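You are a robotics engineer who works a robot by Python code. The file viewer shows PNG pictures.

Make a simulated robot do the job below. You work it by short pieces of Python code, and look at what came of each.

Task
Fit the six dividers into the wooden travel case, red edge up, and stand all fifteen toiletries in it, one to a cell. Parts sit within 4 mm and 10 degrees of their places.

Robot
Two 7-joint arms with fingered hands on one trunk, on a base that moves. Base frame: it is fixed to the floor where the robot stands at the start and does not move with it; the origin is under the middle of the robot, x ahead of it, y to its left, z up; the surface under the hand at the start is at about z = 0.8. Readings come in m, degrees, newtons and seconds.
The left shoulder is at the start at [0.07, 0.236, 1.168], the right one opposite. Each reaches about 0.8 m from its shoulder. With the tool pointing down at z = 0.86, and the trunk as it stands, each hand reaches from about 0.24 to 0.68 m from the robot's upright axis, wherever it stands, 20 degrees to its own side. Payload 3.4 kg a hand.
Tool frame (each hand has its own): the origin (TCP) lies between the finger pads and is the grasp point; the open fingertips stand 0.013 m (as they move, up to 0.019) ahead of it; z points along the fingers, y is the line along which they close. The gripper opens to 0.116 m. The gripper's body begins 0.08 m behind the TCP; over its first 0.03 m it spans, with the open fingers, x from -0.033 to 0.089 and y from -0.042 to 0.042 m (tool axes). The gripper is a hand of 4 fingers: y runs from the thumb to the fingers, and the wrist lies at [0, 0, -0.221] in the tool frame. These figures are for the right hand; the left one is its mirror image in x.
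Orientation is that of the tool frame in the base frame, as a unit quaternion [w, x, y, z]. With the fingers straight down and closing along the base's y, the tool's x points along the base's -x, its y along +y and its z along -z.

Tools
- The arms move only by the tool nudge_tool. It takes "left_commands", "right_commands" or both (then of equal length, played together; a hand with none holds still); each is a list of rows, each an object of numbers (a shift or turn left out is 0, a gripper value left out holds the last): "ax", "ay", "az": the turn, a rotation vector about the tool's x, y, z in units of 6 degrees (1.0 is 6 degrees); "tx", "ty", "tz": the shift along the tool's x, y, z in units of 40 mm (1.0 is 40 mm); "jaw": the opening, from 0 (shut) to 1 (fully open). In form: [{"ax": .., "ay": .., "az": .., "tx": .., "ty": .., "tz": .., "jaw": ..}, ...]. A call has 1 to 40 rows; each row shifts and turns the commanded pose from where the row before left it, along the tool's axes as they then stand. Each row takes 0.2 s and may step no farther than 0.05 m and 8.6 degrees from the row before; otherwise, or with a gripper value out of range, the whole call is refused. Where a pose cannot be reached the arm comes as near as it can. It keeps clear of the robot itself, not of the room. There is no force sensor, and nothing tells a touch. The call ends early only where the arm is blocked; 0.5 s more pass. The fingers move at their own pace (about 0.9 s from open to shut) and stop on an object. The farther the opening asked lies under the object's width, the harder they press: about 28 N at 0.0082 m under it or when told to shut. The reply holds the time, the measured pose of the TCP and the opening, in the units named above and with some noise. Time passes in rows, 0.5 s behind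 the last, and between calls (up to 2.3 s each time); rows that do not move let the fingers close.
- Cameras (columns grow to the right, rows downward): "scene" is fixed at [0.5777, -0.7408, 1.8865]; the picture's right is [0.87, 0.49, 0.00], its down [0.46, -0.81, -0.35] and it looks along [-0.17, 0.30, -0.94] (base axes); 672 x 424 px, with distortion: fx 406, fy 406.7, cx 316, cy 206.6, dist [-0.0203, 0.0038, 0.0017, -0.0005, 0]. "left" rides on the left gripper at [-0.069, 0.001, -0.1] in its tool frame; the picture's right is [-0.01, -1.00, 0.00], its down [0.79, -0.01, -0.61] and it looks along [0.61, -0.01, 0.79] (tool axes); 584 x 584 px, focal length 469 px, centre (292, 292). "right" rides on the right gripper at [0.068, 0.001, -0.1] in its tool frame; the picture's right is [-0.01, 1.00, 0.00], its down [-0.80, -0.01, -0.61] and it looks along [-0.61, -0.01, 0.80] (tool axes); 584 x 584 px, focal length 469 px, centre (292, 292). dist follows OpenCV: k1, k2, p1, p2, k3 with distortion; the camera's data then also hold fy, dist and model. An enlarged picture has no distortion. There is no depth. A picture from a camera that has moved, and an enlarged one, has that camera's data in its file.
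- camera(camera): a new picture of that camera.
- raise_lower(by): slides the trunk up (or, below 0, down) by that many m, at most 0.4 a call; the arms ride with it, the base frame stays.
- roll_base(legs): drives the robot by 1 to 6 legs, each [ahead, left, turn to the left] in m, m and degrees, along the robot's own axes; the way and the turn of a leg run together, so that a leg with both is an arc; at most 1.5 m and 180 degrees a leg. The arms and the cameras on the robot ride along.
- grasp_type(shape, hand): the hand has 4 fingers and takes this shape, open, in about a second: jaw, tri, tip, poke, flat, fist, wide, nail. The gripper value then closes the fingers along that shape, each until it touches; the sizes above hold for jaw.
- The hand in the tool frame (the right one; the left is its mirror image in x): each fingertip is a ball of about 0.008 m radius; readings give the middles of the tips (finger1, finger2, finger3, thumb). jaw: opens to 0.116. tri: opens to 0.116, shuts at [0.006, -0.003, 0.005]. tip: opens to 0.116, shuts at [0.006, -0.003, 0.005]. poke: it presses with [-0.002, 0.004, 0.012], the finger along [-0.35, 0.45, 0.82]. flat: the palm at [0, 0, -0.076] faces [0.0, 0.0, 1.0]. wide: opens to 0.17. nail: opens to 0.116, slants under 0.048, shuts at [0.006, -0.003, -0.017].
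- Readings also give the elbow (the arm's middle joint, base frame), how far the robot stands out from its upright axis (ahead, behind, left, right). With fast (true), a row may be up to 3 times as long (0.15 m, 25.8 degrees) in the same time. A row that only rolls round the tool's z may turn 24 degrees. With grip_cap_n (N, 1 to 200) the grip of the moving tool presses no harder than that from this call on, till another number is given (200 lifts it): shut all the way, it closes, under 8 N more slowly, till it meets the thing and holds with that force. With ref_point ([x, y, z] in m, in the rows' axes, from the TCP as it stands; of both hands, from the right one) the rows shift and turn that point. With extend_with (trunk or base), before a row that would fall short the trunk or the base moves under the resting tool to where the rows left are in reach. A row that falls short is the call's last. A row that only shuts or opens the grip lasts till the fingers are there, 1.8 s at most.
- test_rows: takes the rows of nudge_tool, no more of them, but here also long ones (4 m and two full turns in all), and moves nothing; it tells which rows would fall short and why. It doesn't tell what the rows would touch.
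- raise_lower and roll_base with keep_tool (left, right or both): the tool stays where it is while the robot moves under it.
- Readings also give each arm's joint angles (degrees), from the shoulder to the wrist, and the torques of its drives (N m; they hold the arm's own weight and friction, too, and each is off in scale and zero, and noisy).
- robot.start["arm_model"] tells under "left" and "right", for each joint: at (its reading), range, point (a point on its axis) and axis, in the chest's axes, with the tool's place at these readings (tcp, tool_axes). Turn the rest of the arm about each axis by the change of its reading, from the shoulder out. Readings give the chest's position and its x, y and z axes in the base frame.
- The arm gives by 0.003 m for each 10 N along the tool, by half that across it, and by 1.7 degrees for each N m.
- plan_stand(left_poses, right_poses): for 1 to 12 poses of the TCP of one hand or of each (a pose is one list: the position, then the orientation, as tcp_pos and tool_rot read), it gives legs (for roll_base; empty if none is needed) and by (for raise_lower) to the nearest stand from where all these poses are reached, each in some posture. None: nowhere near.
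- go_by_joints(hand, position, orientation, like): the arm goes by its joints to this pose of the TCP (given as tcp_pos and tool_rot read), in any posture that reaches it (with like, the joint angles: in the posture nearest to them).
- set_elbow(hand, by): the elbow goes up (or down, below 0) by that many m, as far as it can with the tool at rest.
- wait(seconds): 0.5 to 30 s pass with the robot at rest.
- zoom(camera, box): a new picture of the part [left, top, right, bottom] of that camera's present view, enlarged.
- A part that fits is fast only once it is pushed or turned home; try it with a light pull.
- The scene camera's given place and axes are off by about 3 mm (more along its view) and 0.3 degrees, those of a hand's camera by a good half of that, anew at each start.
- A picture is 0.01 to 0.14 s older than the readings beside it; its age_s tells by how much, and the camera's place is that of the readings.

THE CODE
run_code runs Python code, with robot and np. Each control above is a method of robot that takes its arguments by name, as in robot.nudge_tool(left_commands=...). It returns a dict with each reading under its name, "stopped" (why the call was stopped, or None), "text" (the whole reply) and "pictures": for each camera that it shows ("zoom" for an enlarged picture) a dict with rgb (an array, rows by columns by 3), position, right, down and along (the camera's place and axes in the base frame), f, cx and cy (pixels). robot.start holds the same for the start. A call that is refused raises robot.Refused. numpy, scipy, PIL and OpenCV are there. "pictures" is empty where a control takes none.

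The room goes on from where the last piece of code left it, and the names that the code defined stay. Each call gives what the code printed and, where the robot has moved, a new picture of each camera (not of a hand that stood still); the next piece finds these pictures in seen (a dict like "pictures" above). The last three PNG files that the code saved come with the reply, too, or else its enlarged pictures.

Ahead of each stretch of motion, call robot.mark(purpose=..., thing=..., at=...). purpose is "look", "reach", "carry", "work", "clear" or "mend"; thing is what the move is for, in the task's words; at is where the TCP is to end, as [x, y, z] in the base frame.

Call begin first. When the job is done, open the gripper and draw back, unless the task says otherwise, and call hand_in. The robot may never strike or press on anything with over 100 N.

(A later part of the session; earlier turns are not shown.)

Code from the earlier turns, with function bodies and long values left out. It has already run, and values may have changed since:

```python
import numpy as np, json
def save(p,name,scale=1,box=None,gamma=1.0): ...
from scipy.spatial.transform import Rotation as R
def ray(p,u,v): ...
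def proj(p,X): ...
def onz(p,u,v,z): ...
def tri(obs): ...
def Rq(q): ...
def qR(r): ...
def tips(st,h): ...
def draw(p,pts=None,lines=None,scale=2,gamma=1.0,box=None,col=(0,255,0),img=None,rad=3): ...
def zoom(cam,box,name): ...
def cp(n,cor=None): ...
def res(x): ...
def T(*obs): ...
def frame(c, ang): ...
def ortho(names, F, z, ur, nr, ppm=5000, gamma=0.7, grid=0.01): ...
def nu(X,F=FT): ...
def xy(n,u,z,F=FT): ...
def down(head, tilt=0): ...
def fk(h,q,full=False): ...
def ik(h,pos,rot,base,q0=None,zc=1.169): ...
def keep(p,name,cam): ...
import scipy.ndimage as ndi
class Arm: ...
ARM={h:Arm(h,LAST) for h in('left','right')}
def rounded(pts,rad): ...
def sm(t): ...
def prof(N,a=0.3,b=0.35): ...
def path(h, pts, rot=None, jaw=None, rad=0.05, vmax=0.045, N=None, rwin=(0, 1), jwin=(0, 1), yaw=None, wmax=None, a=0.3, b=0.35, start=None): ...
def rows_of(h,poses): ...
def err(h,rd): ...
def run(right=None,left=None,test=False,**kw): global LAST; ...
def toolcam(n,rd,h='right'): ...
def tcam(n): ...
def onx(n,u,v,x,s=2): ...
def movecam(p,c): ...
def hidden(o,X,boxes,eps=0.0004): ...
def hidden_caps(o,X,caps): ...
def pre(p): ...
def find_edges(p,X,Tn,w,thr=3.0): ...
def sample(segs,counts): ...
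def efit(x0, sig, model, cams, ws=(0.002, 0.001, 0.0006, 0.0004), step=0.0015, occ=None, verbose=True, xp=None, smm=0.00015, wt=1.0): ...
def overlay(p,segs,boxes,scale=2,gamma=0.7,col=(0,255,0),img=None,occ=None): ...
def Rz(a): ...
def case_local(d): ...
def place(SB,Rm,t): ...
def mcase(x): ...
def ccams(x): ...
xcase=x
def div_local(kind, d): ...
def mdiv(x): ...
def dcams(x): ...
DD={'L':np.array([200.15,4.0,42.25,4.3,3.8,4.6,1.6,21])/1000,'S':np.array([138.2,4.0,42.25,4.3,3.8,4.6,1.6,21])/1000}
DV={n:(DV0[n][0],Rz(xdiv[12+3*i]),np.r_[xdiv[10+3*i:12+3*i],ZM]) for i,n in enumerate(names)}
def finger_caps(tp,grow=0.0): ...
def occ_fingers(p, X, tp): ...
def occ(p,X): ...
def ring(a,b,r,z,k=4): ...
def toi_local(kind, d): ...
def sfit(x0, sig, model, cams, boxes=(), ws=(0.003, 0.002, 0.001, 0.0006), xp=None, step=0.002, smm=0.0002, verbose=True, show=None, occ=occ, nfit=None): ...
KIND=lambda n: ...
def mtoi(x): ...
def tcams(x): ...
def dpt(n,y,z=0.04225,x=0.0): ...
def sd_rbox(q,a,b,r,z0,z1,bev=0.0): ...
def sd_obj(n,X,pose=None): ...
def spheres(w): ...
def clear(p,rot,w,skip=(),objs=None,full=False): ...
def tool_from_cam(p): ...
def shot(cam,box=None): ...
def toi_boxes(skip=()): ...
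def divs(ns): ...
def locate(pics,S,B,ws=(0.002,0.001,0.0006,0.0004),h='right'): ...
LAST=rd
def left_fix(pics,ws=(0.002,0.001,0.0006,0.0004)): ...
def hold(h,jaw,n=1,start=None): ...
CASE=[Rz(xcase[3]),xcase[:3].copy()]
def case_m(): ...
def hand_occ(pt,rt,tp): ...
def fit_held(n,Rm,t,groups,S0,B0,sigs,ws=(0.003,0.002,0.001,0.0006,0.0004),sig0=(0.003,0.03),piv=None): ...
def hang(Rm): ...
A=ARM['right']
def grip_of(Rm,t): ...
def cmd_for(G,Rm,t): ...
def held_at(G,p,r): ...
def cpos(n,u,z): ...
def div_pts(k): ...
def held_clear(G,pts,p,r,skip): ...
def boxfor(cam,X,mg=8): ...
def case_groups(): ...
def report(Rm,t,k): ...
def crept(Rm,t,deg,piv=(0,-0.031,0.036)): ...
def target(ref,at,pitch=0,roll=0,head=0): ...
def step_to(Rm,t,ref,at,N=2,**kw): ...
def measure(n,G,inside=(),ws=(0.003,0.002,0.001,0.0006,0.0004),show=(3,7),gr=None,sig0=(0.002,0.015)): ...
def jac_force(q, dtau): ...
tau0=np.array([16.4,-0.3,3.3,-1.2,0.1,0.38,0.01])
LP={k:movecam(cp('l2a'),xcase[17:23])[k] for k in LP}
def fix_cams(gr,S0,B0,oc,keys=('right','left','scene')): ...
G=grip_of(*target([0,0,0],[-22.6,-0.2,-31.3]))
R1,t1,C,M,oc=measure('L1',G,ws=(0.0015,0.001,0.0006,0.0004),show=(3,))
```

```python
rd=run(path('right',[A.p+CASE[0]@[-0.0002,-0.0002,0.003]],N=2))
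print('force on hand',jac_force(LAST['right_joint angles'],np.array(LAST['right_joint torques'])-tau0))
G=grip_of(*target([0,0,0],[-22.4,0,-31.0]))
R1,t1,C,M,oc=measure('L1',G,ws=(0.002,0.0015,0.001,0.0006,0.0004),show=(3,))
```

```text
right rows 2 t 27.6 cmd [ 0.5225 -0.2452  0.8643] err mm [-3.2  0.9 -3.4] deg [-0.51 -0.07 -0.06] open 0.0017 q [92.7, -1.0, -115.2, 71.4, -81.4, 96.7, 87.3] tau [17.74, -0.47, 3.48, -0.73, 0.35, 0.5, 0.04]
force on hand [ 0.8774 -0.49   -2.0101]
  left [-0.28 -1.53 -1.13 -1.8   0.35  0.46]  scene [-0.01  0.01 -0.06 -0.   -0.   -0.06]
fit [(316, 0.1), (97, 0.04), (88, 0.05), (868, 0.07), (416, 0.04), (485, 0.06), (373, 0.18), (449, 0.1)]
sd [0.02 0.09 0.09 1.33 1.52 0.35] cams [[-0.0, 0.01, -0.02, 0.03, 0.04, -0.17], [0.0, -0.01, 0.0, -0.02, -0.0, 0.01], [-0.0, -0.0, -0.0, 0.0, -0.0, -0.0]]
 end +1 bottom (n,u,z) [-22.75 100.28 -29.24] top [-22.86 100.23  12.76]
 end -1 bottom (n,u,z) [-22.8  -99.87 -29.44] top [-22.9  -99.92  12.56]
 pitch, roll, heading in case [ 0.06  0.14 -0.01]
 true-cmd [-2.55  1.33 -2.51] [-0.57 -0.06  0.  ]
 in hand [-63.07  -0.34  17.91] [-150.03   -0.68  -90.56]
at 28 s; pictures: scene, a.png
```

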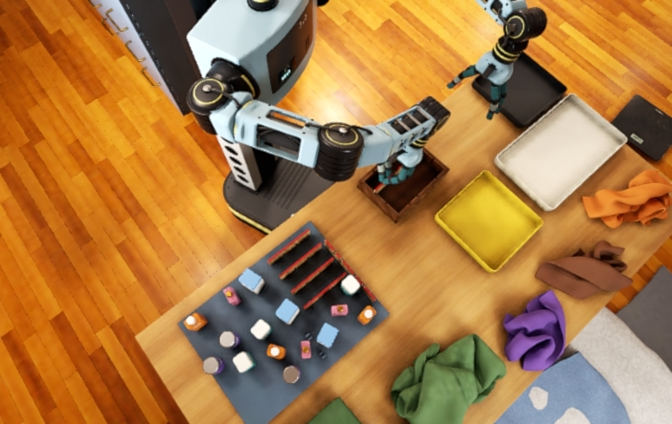

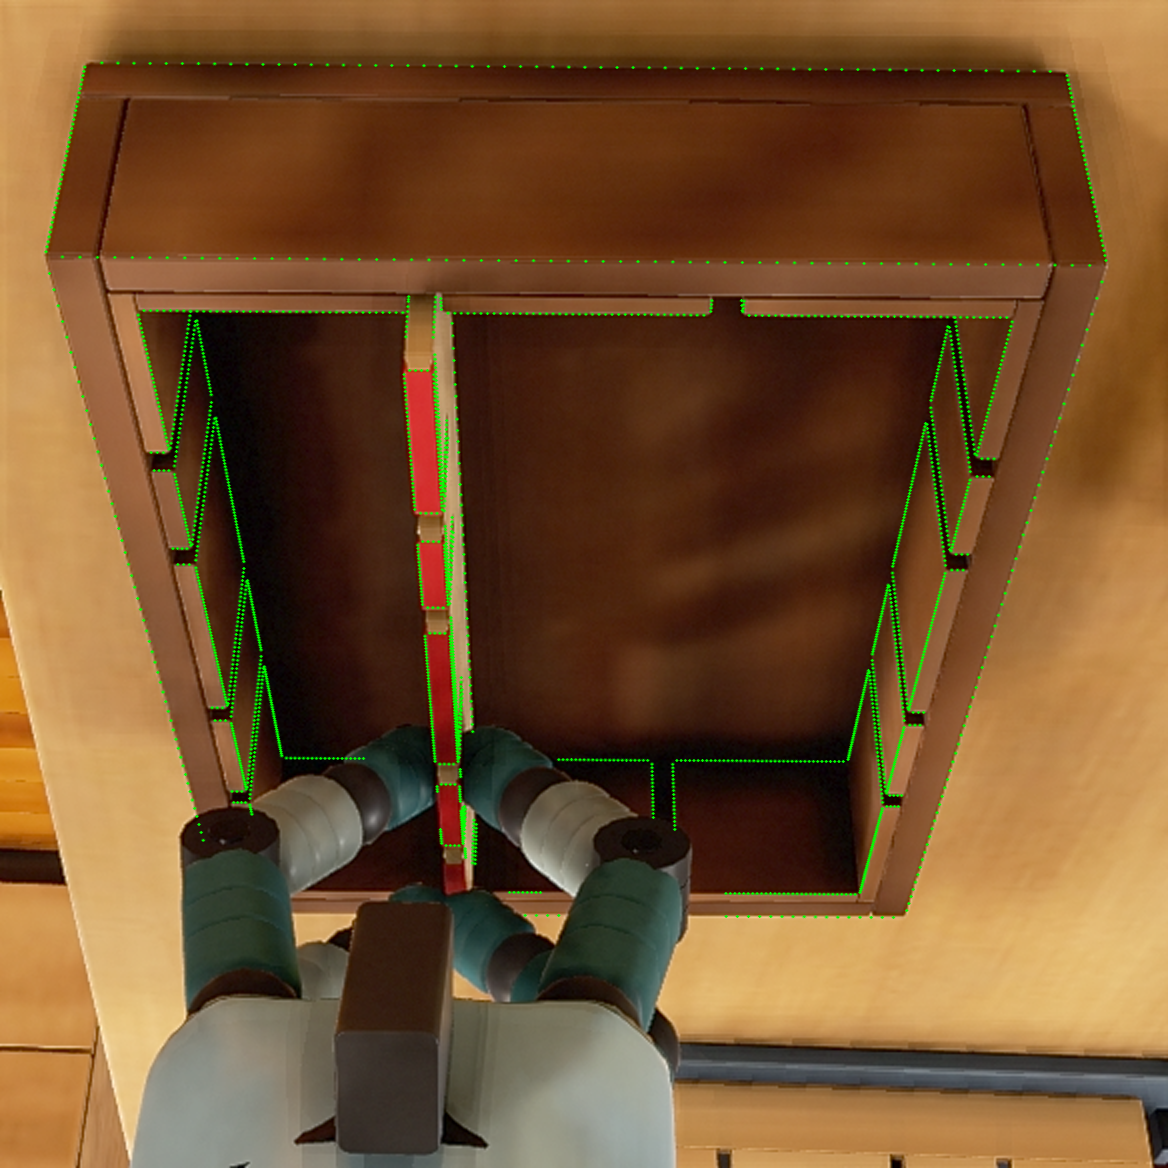

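```python
rd=run(path('right',[A.p+CASE[0]@[0.0005,0.0008,-0.0175]],N=5))
print('force on hand',jac_force(LAST['right_joint angles'],np.array(LAST['right_joint torques'])-tau0),LAST['right_fingertips'])
G=grip_of(*target([0,0,0],[-22.5,-0.2,-32.8]))
R1,t1,C,M,oc=measure('L1',G,ws=(0.0015,0.001,0.0006,0.0004),show=(3,))
```

```text
right rows 5 t 28.9 cmd [ 0.5232 -0.2446  0.8468] err mm [-3.4  0.9  6.5] deg [-0.3  -0.36 -0.08] open 0.0022 q [91.6, -1.5, -115.7, 69.9, -82.0, 95.9, 86.8] tau [3.38, -1.32, 0.32, -0.35, 0.23, -3.05, 0.04]
force on hand [-0.804  -2.4374 28.8577] [[0.0184, 0.0049, 0.0029], [-0.0189, 0.0046, 0.0029], [-0.0188, -0.0079, 0.0034], [0.0187, -0.0041, 0.0022]]
  left [-1.84 -0.42 -0.79 -1.24  0.68  1.61]  scene [-0.01  0.01 -0.05 -0.01  0.   -0.07]
fit [(319, 0.08), (99, 0.03), (90, 0.05), (758, 0.07), (368, 0.04), (363, 0.05), (387, 0.19), (463, 0.1)]
sd [0.03 0.09 0.12 1.87 1.68 0.4 ] cams [[-0.01, 0.01, -0.03, 0.02, 0.04, 0.03], [-0.01, -0.0, -0.01, -0.01, 0.02, 0.02], [0.0, 0.0, -0.0, -0.0, 0.0, -0.0]]
 end +1 bottom (n,u,z) [-22.73  99.82 -32.18] top [-22.6   99.81   9.82]
 end -1 bottom (n,u,z) [ -22.85 -100.33  -32.2 ] top [ -22.73 -100.34    9.8 ]
 pitch, roll, heading in case [ 0.01 -0.17 -0.04]
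 true-cmd [-3.3   0.75  8.07] [-0.37 -0.32 -0.17]
 in hand [-60.55  -0.17  14.91] [-150.34   -1.04  -90.93]
at 29 s; pictures: scene, right, a.png
```

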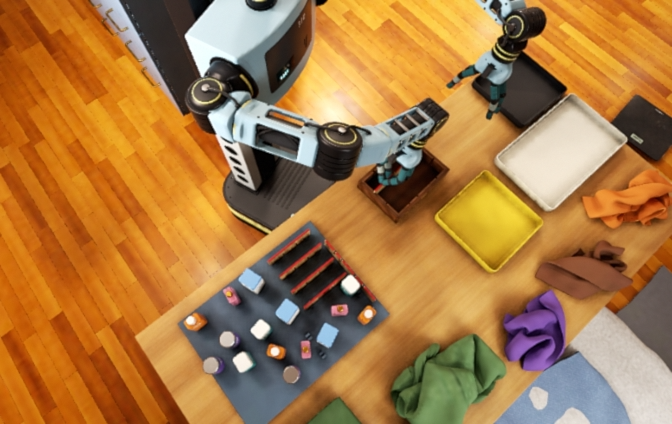

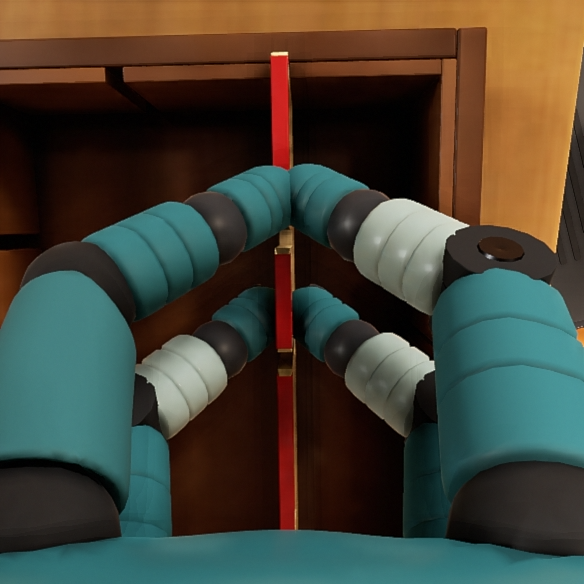

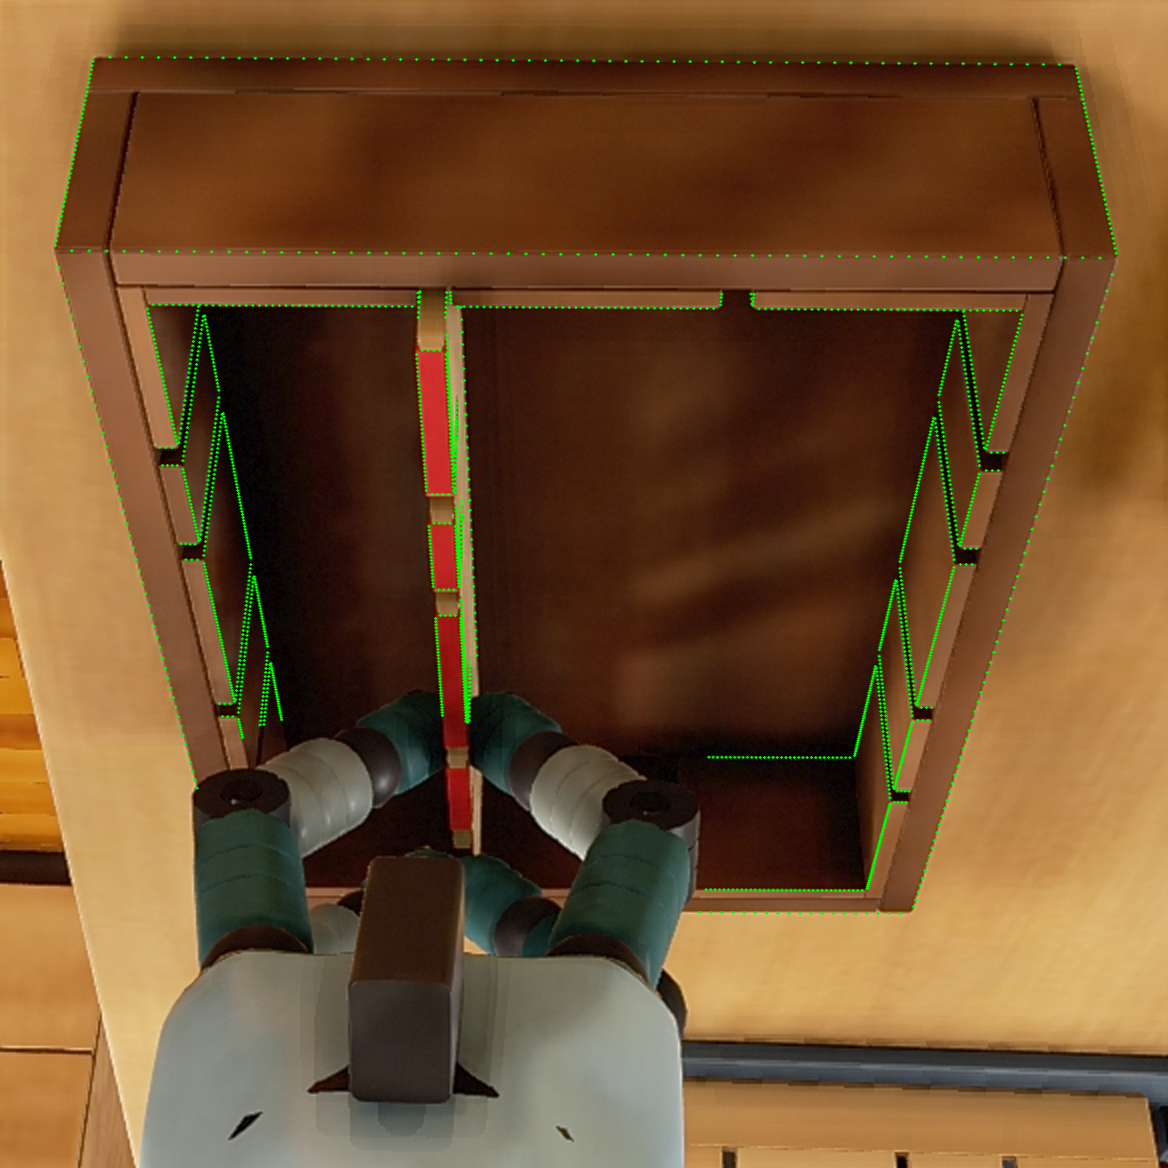

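```python
ZS=-0.0322
DV['L1']=('L',CASE[0].copy(),cpos(-0.0225,0,ZS))
def bias(p):
    w=(nu(p)[1]+0.47)/0.44; return np.array([-0.0003,0.0,-0.0002])+w*np.array([-0.0019,0.0013,0.0])
h2=np.degrees(np.arctan2(-DV['L2'][1][1,1],-DV['L2'][1][0,1]))%360; print(h2)
for y in(0.040,0.043,0.046,0.049):
    for dep in(0.008,0.011):
        print(y,dep,clear(dpt('L2',y,0.0422-dep+0.005),down(h2),0.014,skip=['L2'],full=True))
def release(w,up=0.0,N=2):
    A=ARM['right']; pr=path('right',[A.p+[0,0,up]],N=N) if up else []
    s=pr[-1] if pr else (A.p,A.r,A.jaw)
    return pr+[(s[0],s[1],w/0.116)]
g2=dpt('L2',0.046,0.0422-0.009+0.005); g2c=g2-bias(g2)
rel=release(0.014,0.009); s=rel[-1]
pr=path('right',[s[0]+[0,0,0.06],np.r_[g2c[:2],0.925],g2c],down(h2),rad=[(0.04,0.06),(0.06,0.04)],rwin=(0.06,0.82),start=s,b=0.4)
print(len(pr),[round(1000*clear(q+bias(q),r_,0.014)[0],1) for q,r_,j in pr])
t=run(rel+pr,test=True)
```

```text
338.38277047453846
0.04 0.008 {'S3': -0.9, 'S4': 11.1, 'stick3': 23.4, 'S2': 29.1}
0.04 0.011 {'S3': -0.9, 'S4': 10.7, 'stick3': 23.4, 'S2': 28.6}
0.043 0.008 {'S3': 2.1, 'S4': 14.1, 'S2': 26.2, 'stick3': 26.4}
0.043 0.011 {'S3': 2.1, 'S4': 13.6, 'S2': 25.6, 'stick3': 26.4}
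0.046 0.008 {'S3': 5.1, 'S4': 17.1, 'S2': 23.3, 'stick3': 29.4}
0.046 0.011 {'S3': 5.0, 'S4': 16.5, 'S2': 22.7, 'stick3': 29.4}
0.049 0.008 {'S3': 8.1, 'S4': 20.1, 'S2': 20.4, 'stick3': 32.4}
0.049 0.011 {'S3': 7.8, 'S4': 19.5, 'S2': 19.7, 'stick3': 32.4}
27 [4.4, 4.4, 4.5, 7.5, 16.1, 27.0, 35.9, 41.4, 43.8, 47.3, 54.5, 64.7, 78.5, 89.0, 77.1, 67.5, 59.7, 51.0, 40.0, 32.6, 21.5, 12.6, 6.8, 4.9, 4.9, 4.9, 4.9]
every row is in reach
right fingertips at the last pose, as now bent (base frame): [[0.521, -0.515, 0.844], [0.485, -0.501, 0.844], [0.49, -0.489, 0.843], [0.524, -0.506, 0.845]]
at 29 s; pictures: scene
```

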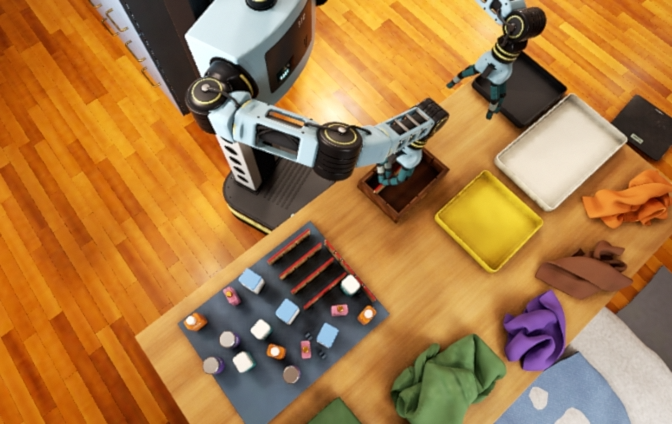

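```python
def path(h,pts,rot=None,jaw=None,rad=0.05,vmax=0.048,N=None,rwin=(0,1),jwin=(0,1),yaw=None,wmax=8.4,na=2.5,nb=3.5,start=None):
    A=ARM[h]; p0,r0,j0=(A.p,A.r,A.jaw) if start is None else start
    rot=r0 if rot is None else rot; jaw=j0 if jaw is None else jaw
    c=rounded([p0]+list(pts),rad); s=np.r_[0,np.cumsum(np.linalg.norm(np.diff(c,axis=0),axis=1))]; L=max(s[-1],1e-9)
    if yaw is None:
        x0=r0.apply([1,0,0]);x1=rot.apply([1,0,0]); yaw=(np.degrees(np.arctan2(x1[1],x1[0])-np.arctan2(x0[1],x0[0]))+180)%360-180
    rest=(r0.inv()*R.from_euler('z',-yaw,degrees=True)*rot).as_rotvec()
    f=np.linspace(0,1,401); w=np.clip((f-rwin[0])/(rwin[1]-rwin[0]),0,1)
    if rwin!=(0,1):
        dw=np.diff(w); dw=ndi.uniform_filter1d(dw,25,mode='nearest'); w=np.r_[0,np.cumsum(dw)]/dw.sum()
    ang=np.hypot(yaw,np.degrees(np.linalg.norm(rest)))*1.0
    cost=((np.diff(f)*L/vmax)**6+(np.diff(w)*ang/wmax)**6)**(1/6)+1e-9; cs=np.r_[0,np.cumsum(cost)]
    def gen(N):
        t=np.arange(N)+.5; v=np.minimum(1,np.minimum(t/na,(N-t)/nb)); x=np.interp(np.cumsum(v)/v.sum()*cs[-1],cs,f); out=[]
        for xx in x:
            p=np.array([np.interp(xx*L,s,c[:,k]) for k in range(3)]); ww=np.interp(xx,f,w)
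            out.append((p,R.from_euler('z',yaw*ww,degrees=True)*r0*R.from_rotvec(rest*ww),j0+(jaw-j0)*np.clip((xx-jwin[0])/(jwin[1]-jwin[0]),0,1)))
        out[-1]=(c[-1].copy(),rot,jaw); return out
    if N is not None: return gen(N)
    for N in range(1,80):
        o=gen(N); pp=[p0]+[x[0] for x in o]; rr=[r0]+[x[1] for x in o]
        if max(np.linalg.norm(pp[i+1]-pp[i]) for i in range(N))<=vmax and max(np.degrees((rr[i].inv()*rr[i+1]).magnitude()) for i in range(N))<=wmax: return o
def mark(purpose,thing,at): robot.mark(purpose=purpose,thing=thing,at=[round(float(a),4) for a in at])
rel=release(0.014,0.009); s=rel[-1]
pr=path('right',[s[0]+[0,0,0.06],np.r_[g2c[:2],0.925],g2c],down(h2),rad=[(0.04,0.06),(0.06,0.035)],rwin=(0.06,0.85),start=s,nb=4.5)
print(len(pr),[round(1000*clear(q+bias(q),r_,0.014)[0],1) for q,r_,j in pr],[round(q[2],3) for q,_,_ in pr])
mark('clear','first long divider',s[0]); rd=run(rel)
mark('reach','second long divider',g2); rd=run(pr)
S,B=divs(['L2','S1','S2','S3','S4']); C,p,r=locate([shot('right'),shot('right',[150,200,490,540]),shot('right',[150,0,450,300])],S,B+toi_boxes(),ws=(0.003,0.002,0.001,0.0006,0.0004))
k,Rm,t=DV['L2']; print('tips in L2 axes',(p+r.apply(np.array(LAST['right_fingertips']))-t)@Rm*1000); save(overlay(C[0],S,B+toi_boxes(),occ=occ),'a')
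```

```text
16 [4.4, 16.0, 34.3, 42.2, 44.5, 51.9, 63.6, 81.0, 83.5, 70.1, 60.2, 47.0, 31.7, 9.5, 4.9, 4.9] [np.float64(0.865), np.float64(0.888), np.float64(0.908), np.float64(0.916), np.float64(0.918), np.float64(0.919), np.float64(0.92), np.float64(0.921), np.float64(0.922), np.float64(0.923), np.float64(0.922), np.float64(0.915), np.float64(0.895), np.float64(0.869), np.float64(0.853), np.float64(0.848)]
right rows 3 t 30.4 cmd [ 0.5232 -0.2446  0.8558] err mm [-1.9 -0.9 -1.9] deg [-0.33 -0.07  0.02] open 0.0154 q [91.8, -1.4, -115.7, 70.4, -81.9, 96.2, 86.9] tau [16.99, -0.9, 3.41, -1.49, 0.05, 0.35, 0.04]
right rows 16 t 34.8 cmd [ 0.5059 -0.5035  0.848 ] err mm [-2.8  0.3  3. ] deg [-0.16 -0.2   0.05] open 0.015 q [100.9, 69.0, -120.6, 111.4, -94.3, 69.5, -26.1] tau [10.83, -1.92, 4.25, 0.39, 0.02, -0.05, 0.03]
fit [(297, 0.06), (177, 0.04), (143, 0.03)]
cam corr [ 0.1   0.8   0.52 -1.02 -1.83 -0.15] true-cmd mm [-3.16  0.81  2.61] deg [-0.07 -0.23  0.06]
tips in L2 axes [[-15.3907  28.5857  35.7832]
 [-16.3321  66.8852  35.8224]
 [ 14.468   66.5231  36.9351]
 [ 14.4083  29.0242  37.2922]]
at 35 s; pictures: scene, right, a.png
```

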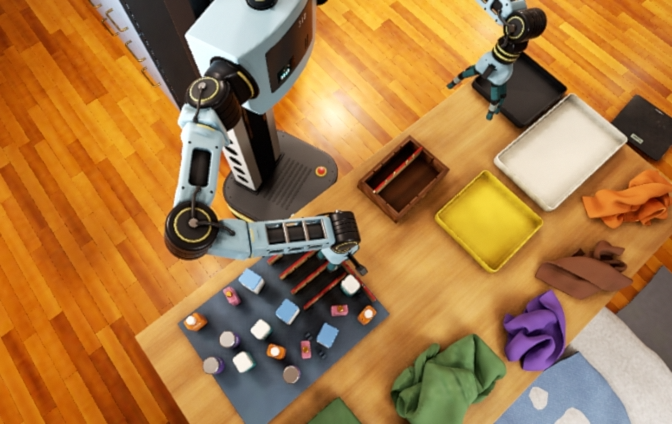

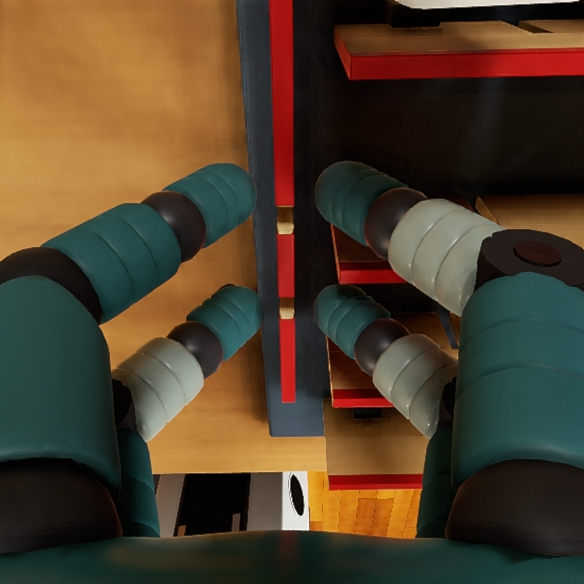

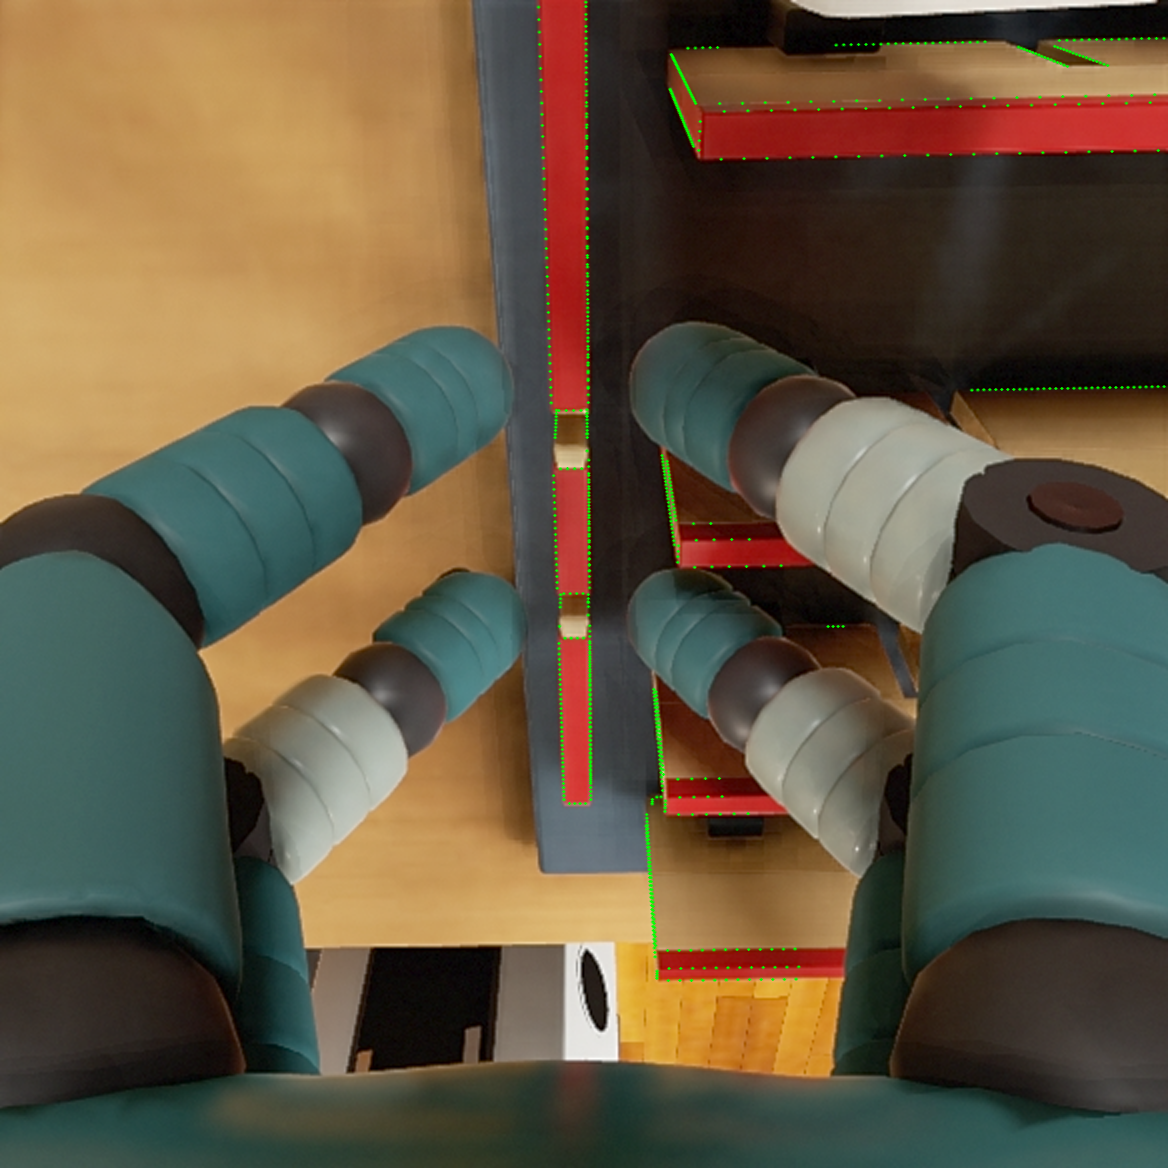

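```python
d=Rm@np.array([0.0005,-0.0012,-0.0025])
pr=path('right',[A.p+d],N=1); pr+=hold('right',0.0,1,pr[-1]); rd=run(pr); print(rd['right_fingertips'])
S0,B0=divs(['S1','S2','S3','S4']); S0=np.concatenate([S0]); 
gr=[[shot('right'),shot('right',[150,200,490,540]),shot('right',[150,0,450,300])],[shot('left',[210,400,460,550])],[shot('scene',[300,228,412,298]),shot('scene',[300,262,412,332])]]
gr[0]=locate(gr[0],S0,B0+toi_boxes())[0]; gr[1]=locate([{**gr[1][0],**LP}],*divs(['L2','S1','S2']),h='left')
(R1,t1),C,M,oc=fit_held('L2',*DV['L2'][1:],gr,S0,B0+toi_boxes(),[(.0003,.001),(.0005,.001),(.0001,.0001)],ws=(0.002,0.001,0.0006,0.0004),sig0=(0.002,0.015))
print((t1-DV['L2'][2])*1000,hang(R1),hang(DV['L2'][1])); p,r=tool_from_cam(C[0]); Gt=(r.inv()*R.from_matrix(R1),r.inv().apply(t1-p)); print(Gt[1]*1000,Gt[0].as_euler('xyz',degrees=True))
ECASE=(np.array([-0.0022,0.0014,0.0005]),R.from_rotvec(np.radians([-0.3,-0.12,0.05])))
def cmd_true(Gt,Rm,t,E):
    p,r=cmd_for(Gt,Rm,t); return p-E[0],E[1].inv()*r
pT,rT=cmd_true(Gt,*target([0,0,0],[22.5,0,4.0],pitch=0.5),ECASE)
pr=path('right',[A.p+[0,0,0.055],np.r_[pT[:2],pT[2]+0.035],pT],rT,rad=[(0.035,0.05),(0.06,0.025)],rwin=(0.2,0.88),nb=4.5)
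for q,s,j in pr: print(q,held_clear(Gt,div_pts('L'),q,s,['L2']),round(1000*clear(q,s,0.0,skip=['L2'])[0],1))
t=run(pr,test=True)
```

```text
right rows 2 t 36.1 cmd [ 0.5072 -0.5034  0.8455] err mm [-1.1  0.4  1.4] deg [-0.16 -0.2   0.05] open 0.0016 q [100.4, 68.4, -120.6, 110.7, -94.3, 69.1, -26.2] tau [11.76, -1.52, 4.21, 0.48, 0.09, -0.08, 0.03]
[[0.0196, 0.0059, 0.0053], [-0.0192, 0.0058, 0.0042], [-0.0196, -0.0088, 0.0048], [0.0198, -0.0069, 0.0032]]
fit [(103, 0.1), (45, 0.1), (39, 0.04)]
cam corr [-0.08  0.85  0.57 -0.16 -0.52 -0.05] true-cmd mm [-2.41  1.08  2.1 ] deg [-0.14 -0.19  0.04]
fit [(641, 0.2)]
fit [(213, 0.05), (120, 0.04), (103, 0.03), (582, 0.2), (336, 0.07), (374, 0.08)]
sd [0.05 0.06 0.16 1.24 4.7  0.62] cams [[0.01, 0.02, 0.02, 0.06, 0.05, -0.15], [0.02, 0.3, 0.18, -0.62, 0.02, 0.3], [-0.01, 0.03, -0.01, -0.03, -0.01, -0.0]]
[0.2251 0.8754 0.7525] [ 0.25  1.21 67.45] [ 0.    0.   68.38]
[45.9768 -0.3963 37.4278] [-179.5194    1.2625  -89.0099]
[ 0.5072 -0.5034  0.8551] (np.float64(9.9), 'stick3') 3.5
[ 0.5082 -0.4993  0.8832] (np.float64(14.3), 'stick3') 22.7
[ 0.5184 -0.4597  0.9029] (np.float64(51.9), 'stick3') 57.9
[ 0.5255 -0.4322  0.9047] (np.float64(64.1), 'stick3') 79.8
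[ 0.5323 -0.4058  0.9063] (np.float64(71.2), 'stick3') 95.0
[ 0.5391 -0.3794  0.9078] (np.float64(44.1), 'L1') 75.2
[ 0.5459 -0.353   0.9094] (np.float64(23.3), 'L1') 62.3
[ 0.5527 -0.3266  0.9109] (np.float64(26.3), 'L1') 53.8
[ 0.5595 -0.3002  0.9125] (np.float64(31.0), 'L1') 55.0
[ 0.5663 -0.2739  0.9141] (np.float64(36.4), 'L1') 56.7
[ 0.5731 -0.2475  0.9156] (np.float64(42.3), 'L1') 58.7
[ 0.5799 -0.2211  0.9171] (np.float64(48.5), 'L1') 60.6
[ 0.586  -0.1976  0.9159] (np.float64(52.2), 'L1') 60.2
[ 0.5919 -0.1745  0.9056] (np.float64(47.0), 'L1') 51.5
[ 0.5928 -0.171   0.8905] (np.float64(45.2), 'L1') 40.4
[ 0.5928 -0.171   0.8851] (np.float64(45.2), 'L1') 37.1
every row is in reach
right fingertips at the last pose, as now bent (base frame): [[0.58, -0.187, 0.878], [0.59, -0.15, 0.879], [0.603, -0.154, 0.879], [0.592, -0.19, 0.88]]
at 36 s; pictures: scene, right, 207_zoom.png, 208_zoom.png, 209_zoom.png
```

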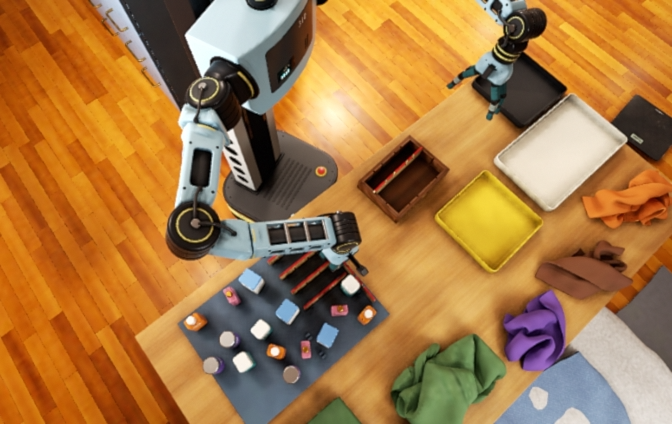

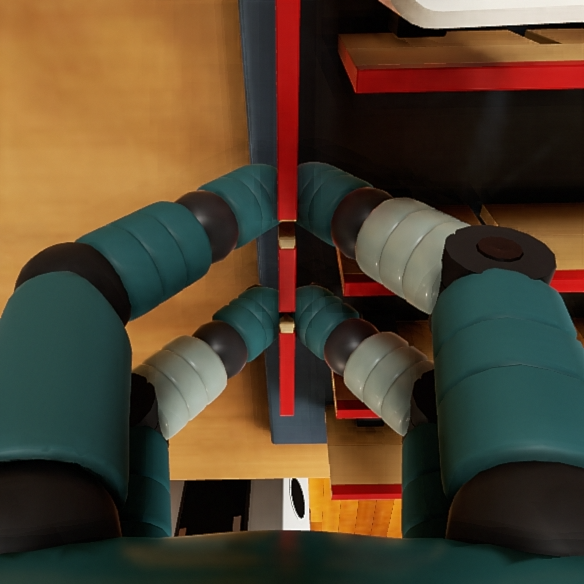

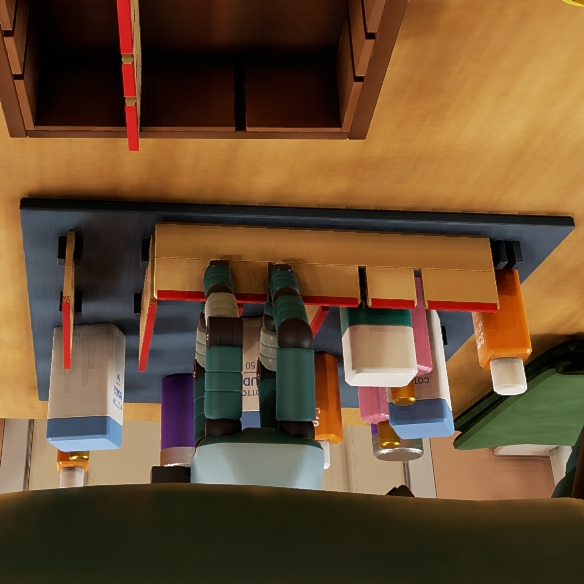

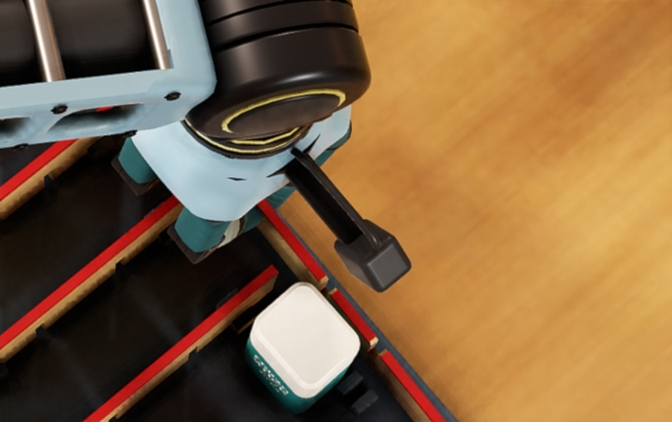

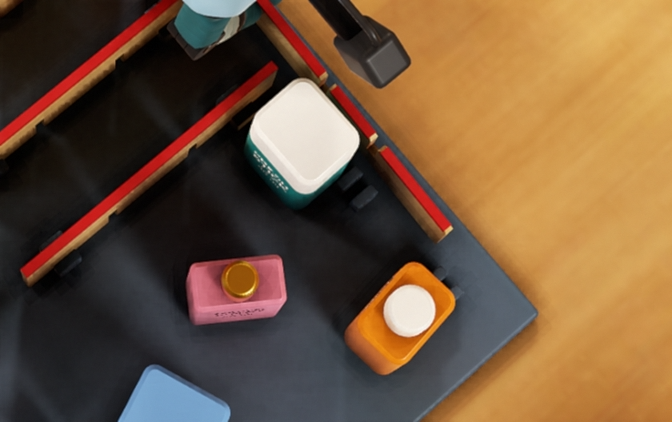

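```python
pr=path('right',[A.p+[0,0,0.055],np.r_[pT[:2],pT[2]+0.035],pT],rT,rad=[(0.035,0.05),(0.06,0.025)],rwin=(0.12,0.88),na=3,nb=5.5)
print([held_clear(Gt,div_pts('L'),q,s,['L2'])[0] for q,s,j in pr])
mark('carry','second long divider',pT); rd=run(pr)
G=grip_of(*held_at(Gt,A.p+ECASE[0],ECASE[1]*A.r))
R1,t1,C,M,oc=measure('L2',G,inside=['L1'],ws=(0.004,0.003,0.002,0.001,0.0006,0.0004),show=(0,3,7))
```

```text
[np.float64(9.9), np.float64(11.1), np.float64(26.7), np.float64(39.7), np.float64(49.8), np.float64(55.3), np.float64(33.4), np.float64(25.8), np.float64(30.2), np.float64(35.2), np.float64(40.7), np.float64(46.5), np.float64(51.0), np.float64(50.3), np.float64(46.0), np.float64(45.2), np.float64(45.2)]
right rows 17 t 40.7 cmd [ 0.5928 -0.171   0.8851] err mm [-2.5  1.9 -1.1] deg [-0.43 -0.13  0.14] open 0.0015 q [95.7, 3.5, -110.7, 67.0, -75.4, 73.8, 76.1] tau [19.46, -0.27, 3.63, -1.32, 0.15, -0.05, 0.04]
  left [ 0.75 -1.54 -0.66 -1.7  -2.28 -0.69]  scene [ 0.12  0.11  0.02 -0.09  0.1  -0.03]
fit [(328, 0.14), (48, 0.04), (55, 0.16), (994, 0.13), (435, 0.08), (569, 0.11), (619, 0.23), (682, 0.18)]
sd [0.02 0.1  0.08 1.28 1.49 0.29] cams [[-0.07, 0.05, -0.03, 0.01, 0.03, 0.4], [-0.01, -0.02, -0.01, -0.01, 0.02, -0.1], [-0.01, -0.01, 0.01, 0.01, -0.02, -0.01]]
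 end +1 bottom (n,u,z) [21.89 99.84  4.28] top [21.17 99.52 46.27]
 end -1 bottom (n,u,z) [  22.37 -100.31    2.79] top [  21.65 -100.62   44.78]
 pitch, roll, heading in case [0.43 0.99 0.14]
 true-cmd [-3.42  1.56 -0.75] [-0.28 -0.19  0.3 ]
 in hand [46.05 -0.99 36.61] [-179.63    2.19  -88.89]
at 41 s; pictures: scene, right, a.png, b.png, c.png
```

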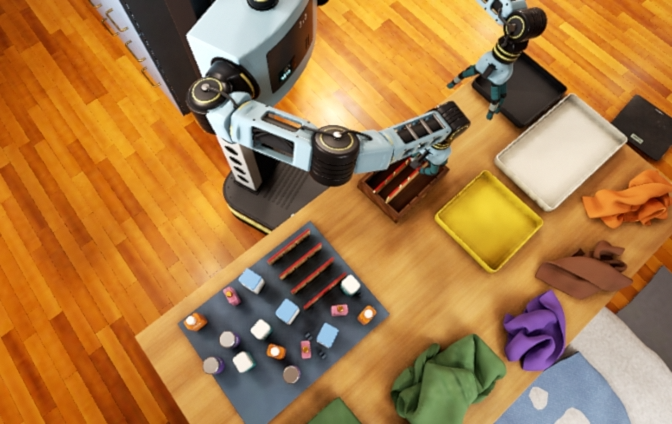

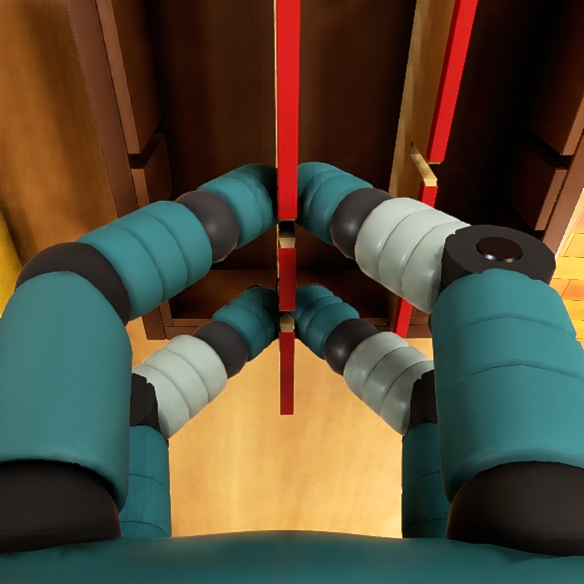

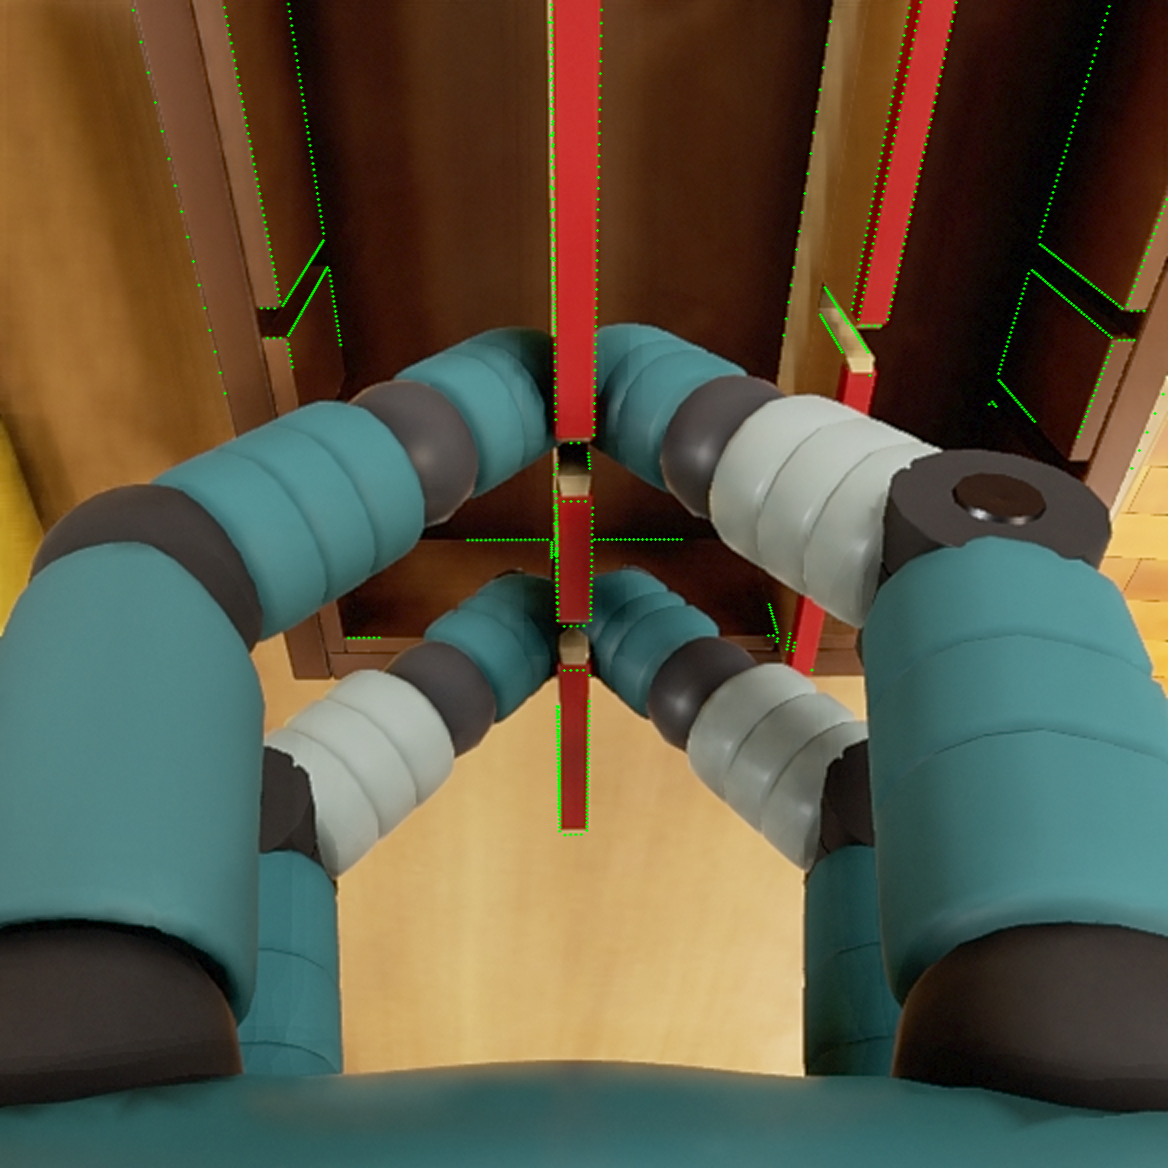

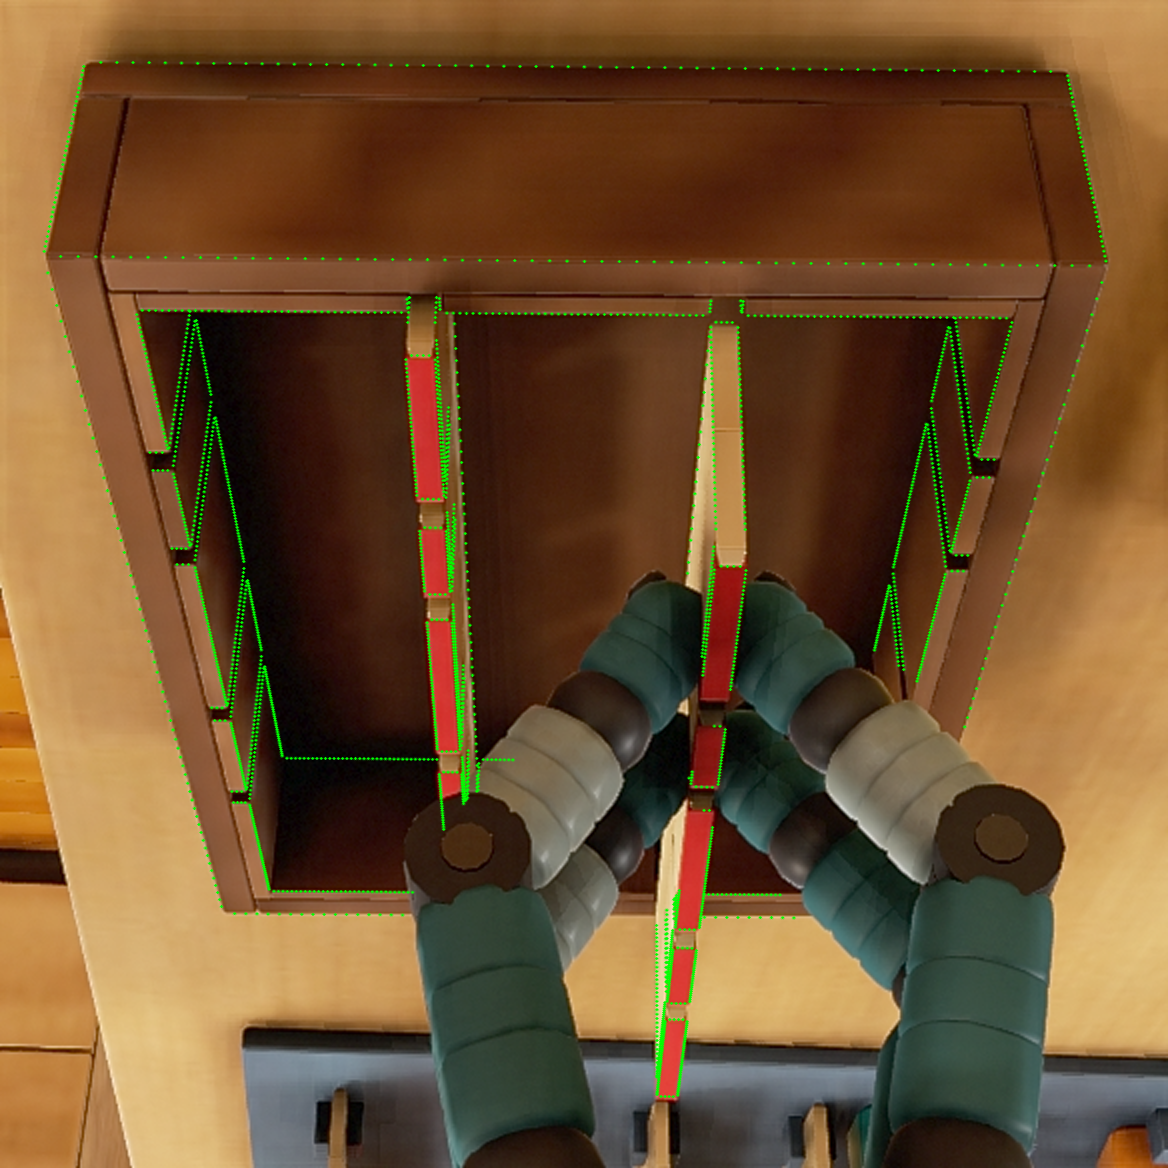

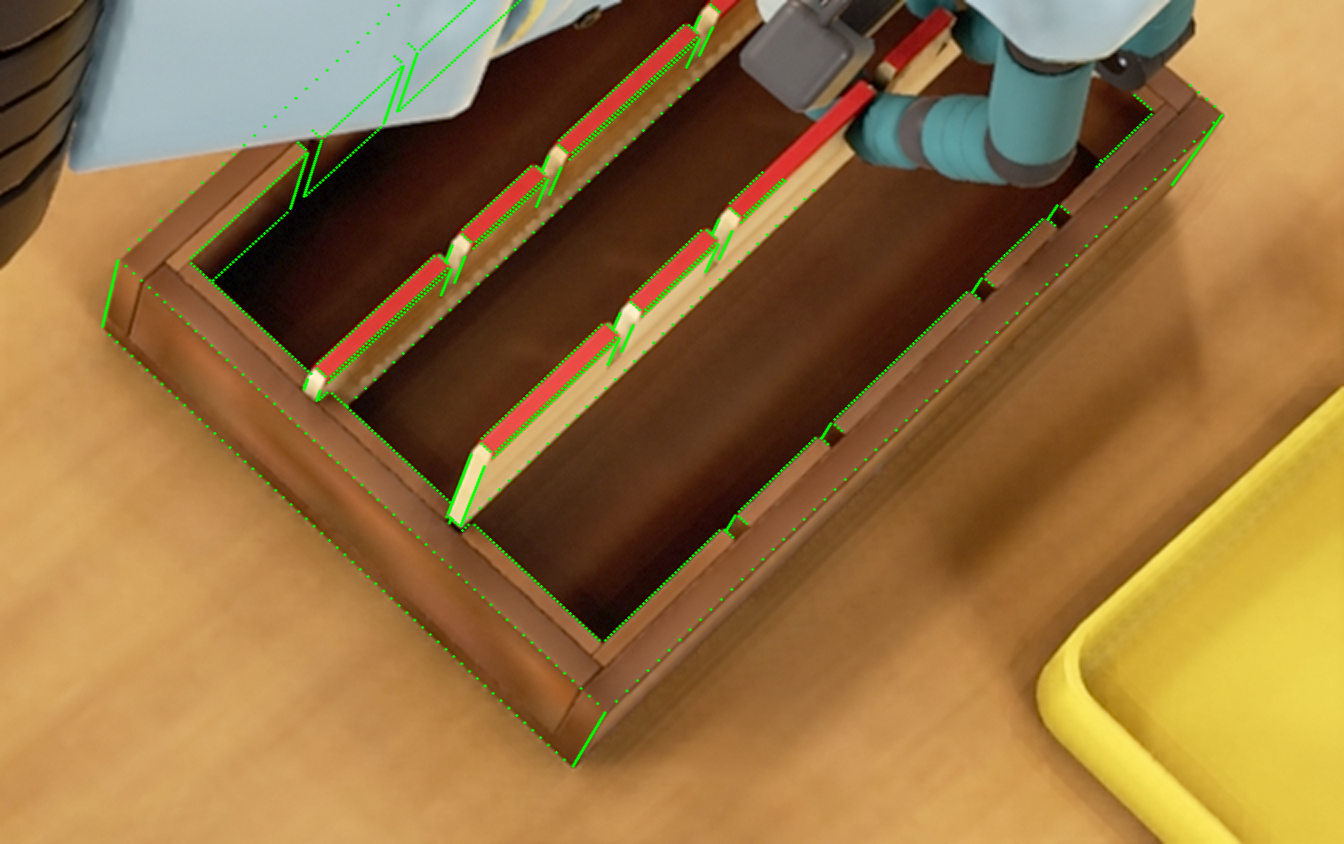

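```python
_hand_occ=hand_occ
def hand_occ(pt,rt,tp):
    f0=_hand_occ(pt,rt,tp); el=np.array(LAST['right_elbow']); wr=pt+rt.apply([0,0,-0.221]); sh=np.array([0.148,-0.424,1.17])
    caps=[(el,wr,0.06),(sh,el,0.07)]
    return lambda p,X: f0(p,X) if p.get('hand')=='right' else f0(p,X)|hidden_caps(p['position'],X,caps)
def grown(B,g=0.0006): return [(a,b,np.array(c)+g) for a,b,c in B]
def measure(n,G,inside=(),ws=(0.003,0.002,0.001,0.0006,0.0004),show=(3,7),gr=None,sig0=(0.002,0.015)):
    A=ARM['right']; S0,Bc=case_m(); B0=Bc+grown(divs(inside)[1]); gr=gr or case_groups()
    Rm,t=held_at(G,A.p,A.r); oc=hand_occ(A.p,A.r,np.array(LAST['right_fingertips']))
    gr=fix_cams(gr,S0,B0+grown(place(div_local(DV[n][0],DD[DV[n][0]]),Rm,t)[1]),oc)
    (Rm,t),C,M,oc=fit_held(n,Rm,t,gr,S0,B0,[(.0004,.001),(.0001,.0002),(.00005,.00005)],ws=ws,sig0=sig0)
    report(Rm,t,DV[n][0]); p,r=tool_from_cam(C[0]); print(' true-cmd',np.round((p-A.p)*1000,2),np.round(np.degrees((r*A.r.inv()).as_rotvec()),2))
    Gt=(r.inv()*R.from_matrix(Rm),r.inv().apply(t-p)); print(' in hand',np.round(Gt[1]*1000,2),np.round(Gt[0].as_euler('xyz',degrees=True),2))
    for i,nm in zip(show,'abc'): save(overlay(C[i],*M,occ=oc),nm)
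    return Rm,t,C,M,oc
R1,t1,C,M,oc=measure('L2',grip_of(R1,t1),inside=['L1'],ws=(0.0015,0.001,0.0006,0.0004),show=(0,4))
```

```text
left [-0.39 -1.44 -0.97 -1.51  0.34  0.57]  scene [-0.01  0.02 -0.02 -0.02 -0.01 -0.07]
fit [(256, 0.1), (44, 0.05), (51, 0.09), (778, 0.07), (218, 0.03), (424, 0.07), (333, 0.19), (444, 0.11)]
sd [0.03 0.09 0.08 1.17 1.42 0.29] cams [[0.06, 0.09, -0.06, 0.18, -0.37, 0.28], [0.0, -0.02, -0.01, -0.02, 0.02, -0.07], [-0.02, -0.01, 0.0, 0.01, -0.02, -0.01]]
 end +1 bottom (n,u,z) [21.64 99.5   4.11] top [20.85 99.28 46.11]
 end -1 bottom (n,u,z) [  22.24 -100.65    3.06] top [  21.44 -100.87   45.06]
 pitch, roll, heading in case [0.3  1.08 0.17]
 true-cmd [-3.69  1.51 -0.33] [-0.33 -0.27  0.2 ]
 in hand [46.24 -1.06 36.99] [-179.73    2.2   -89.02]
at 41 s; pictures: a.png, b.png
```

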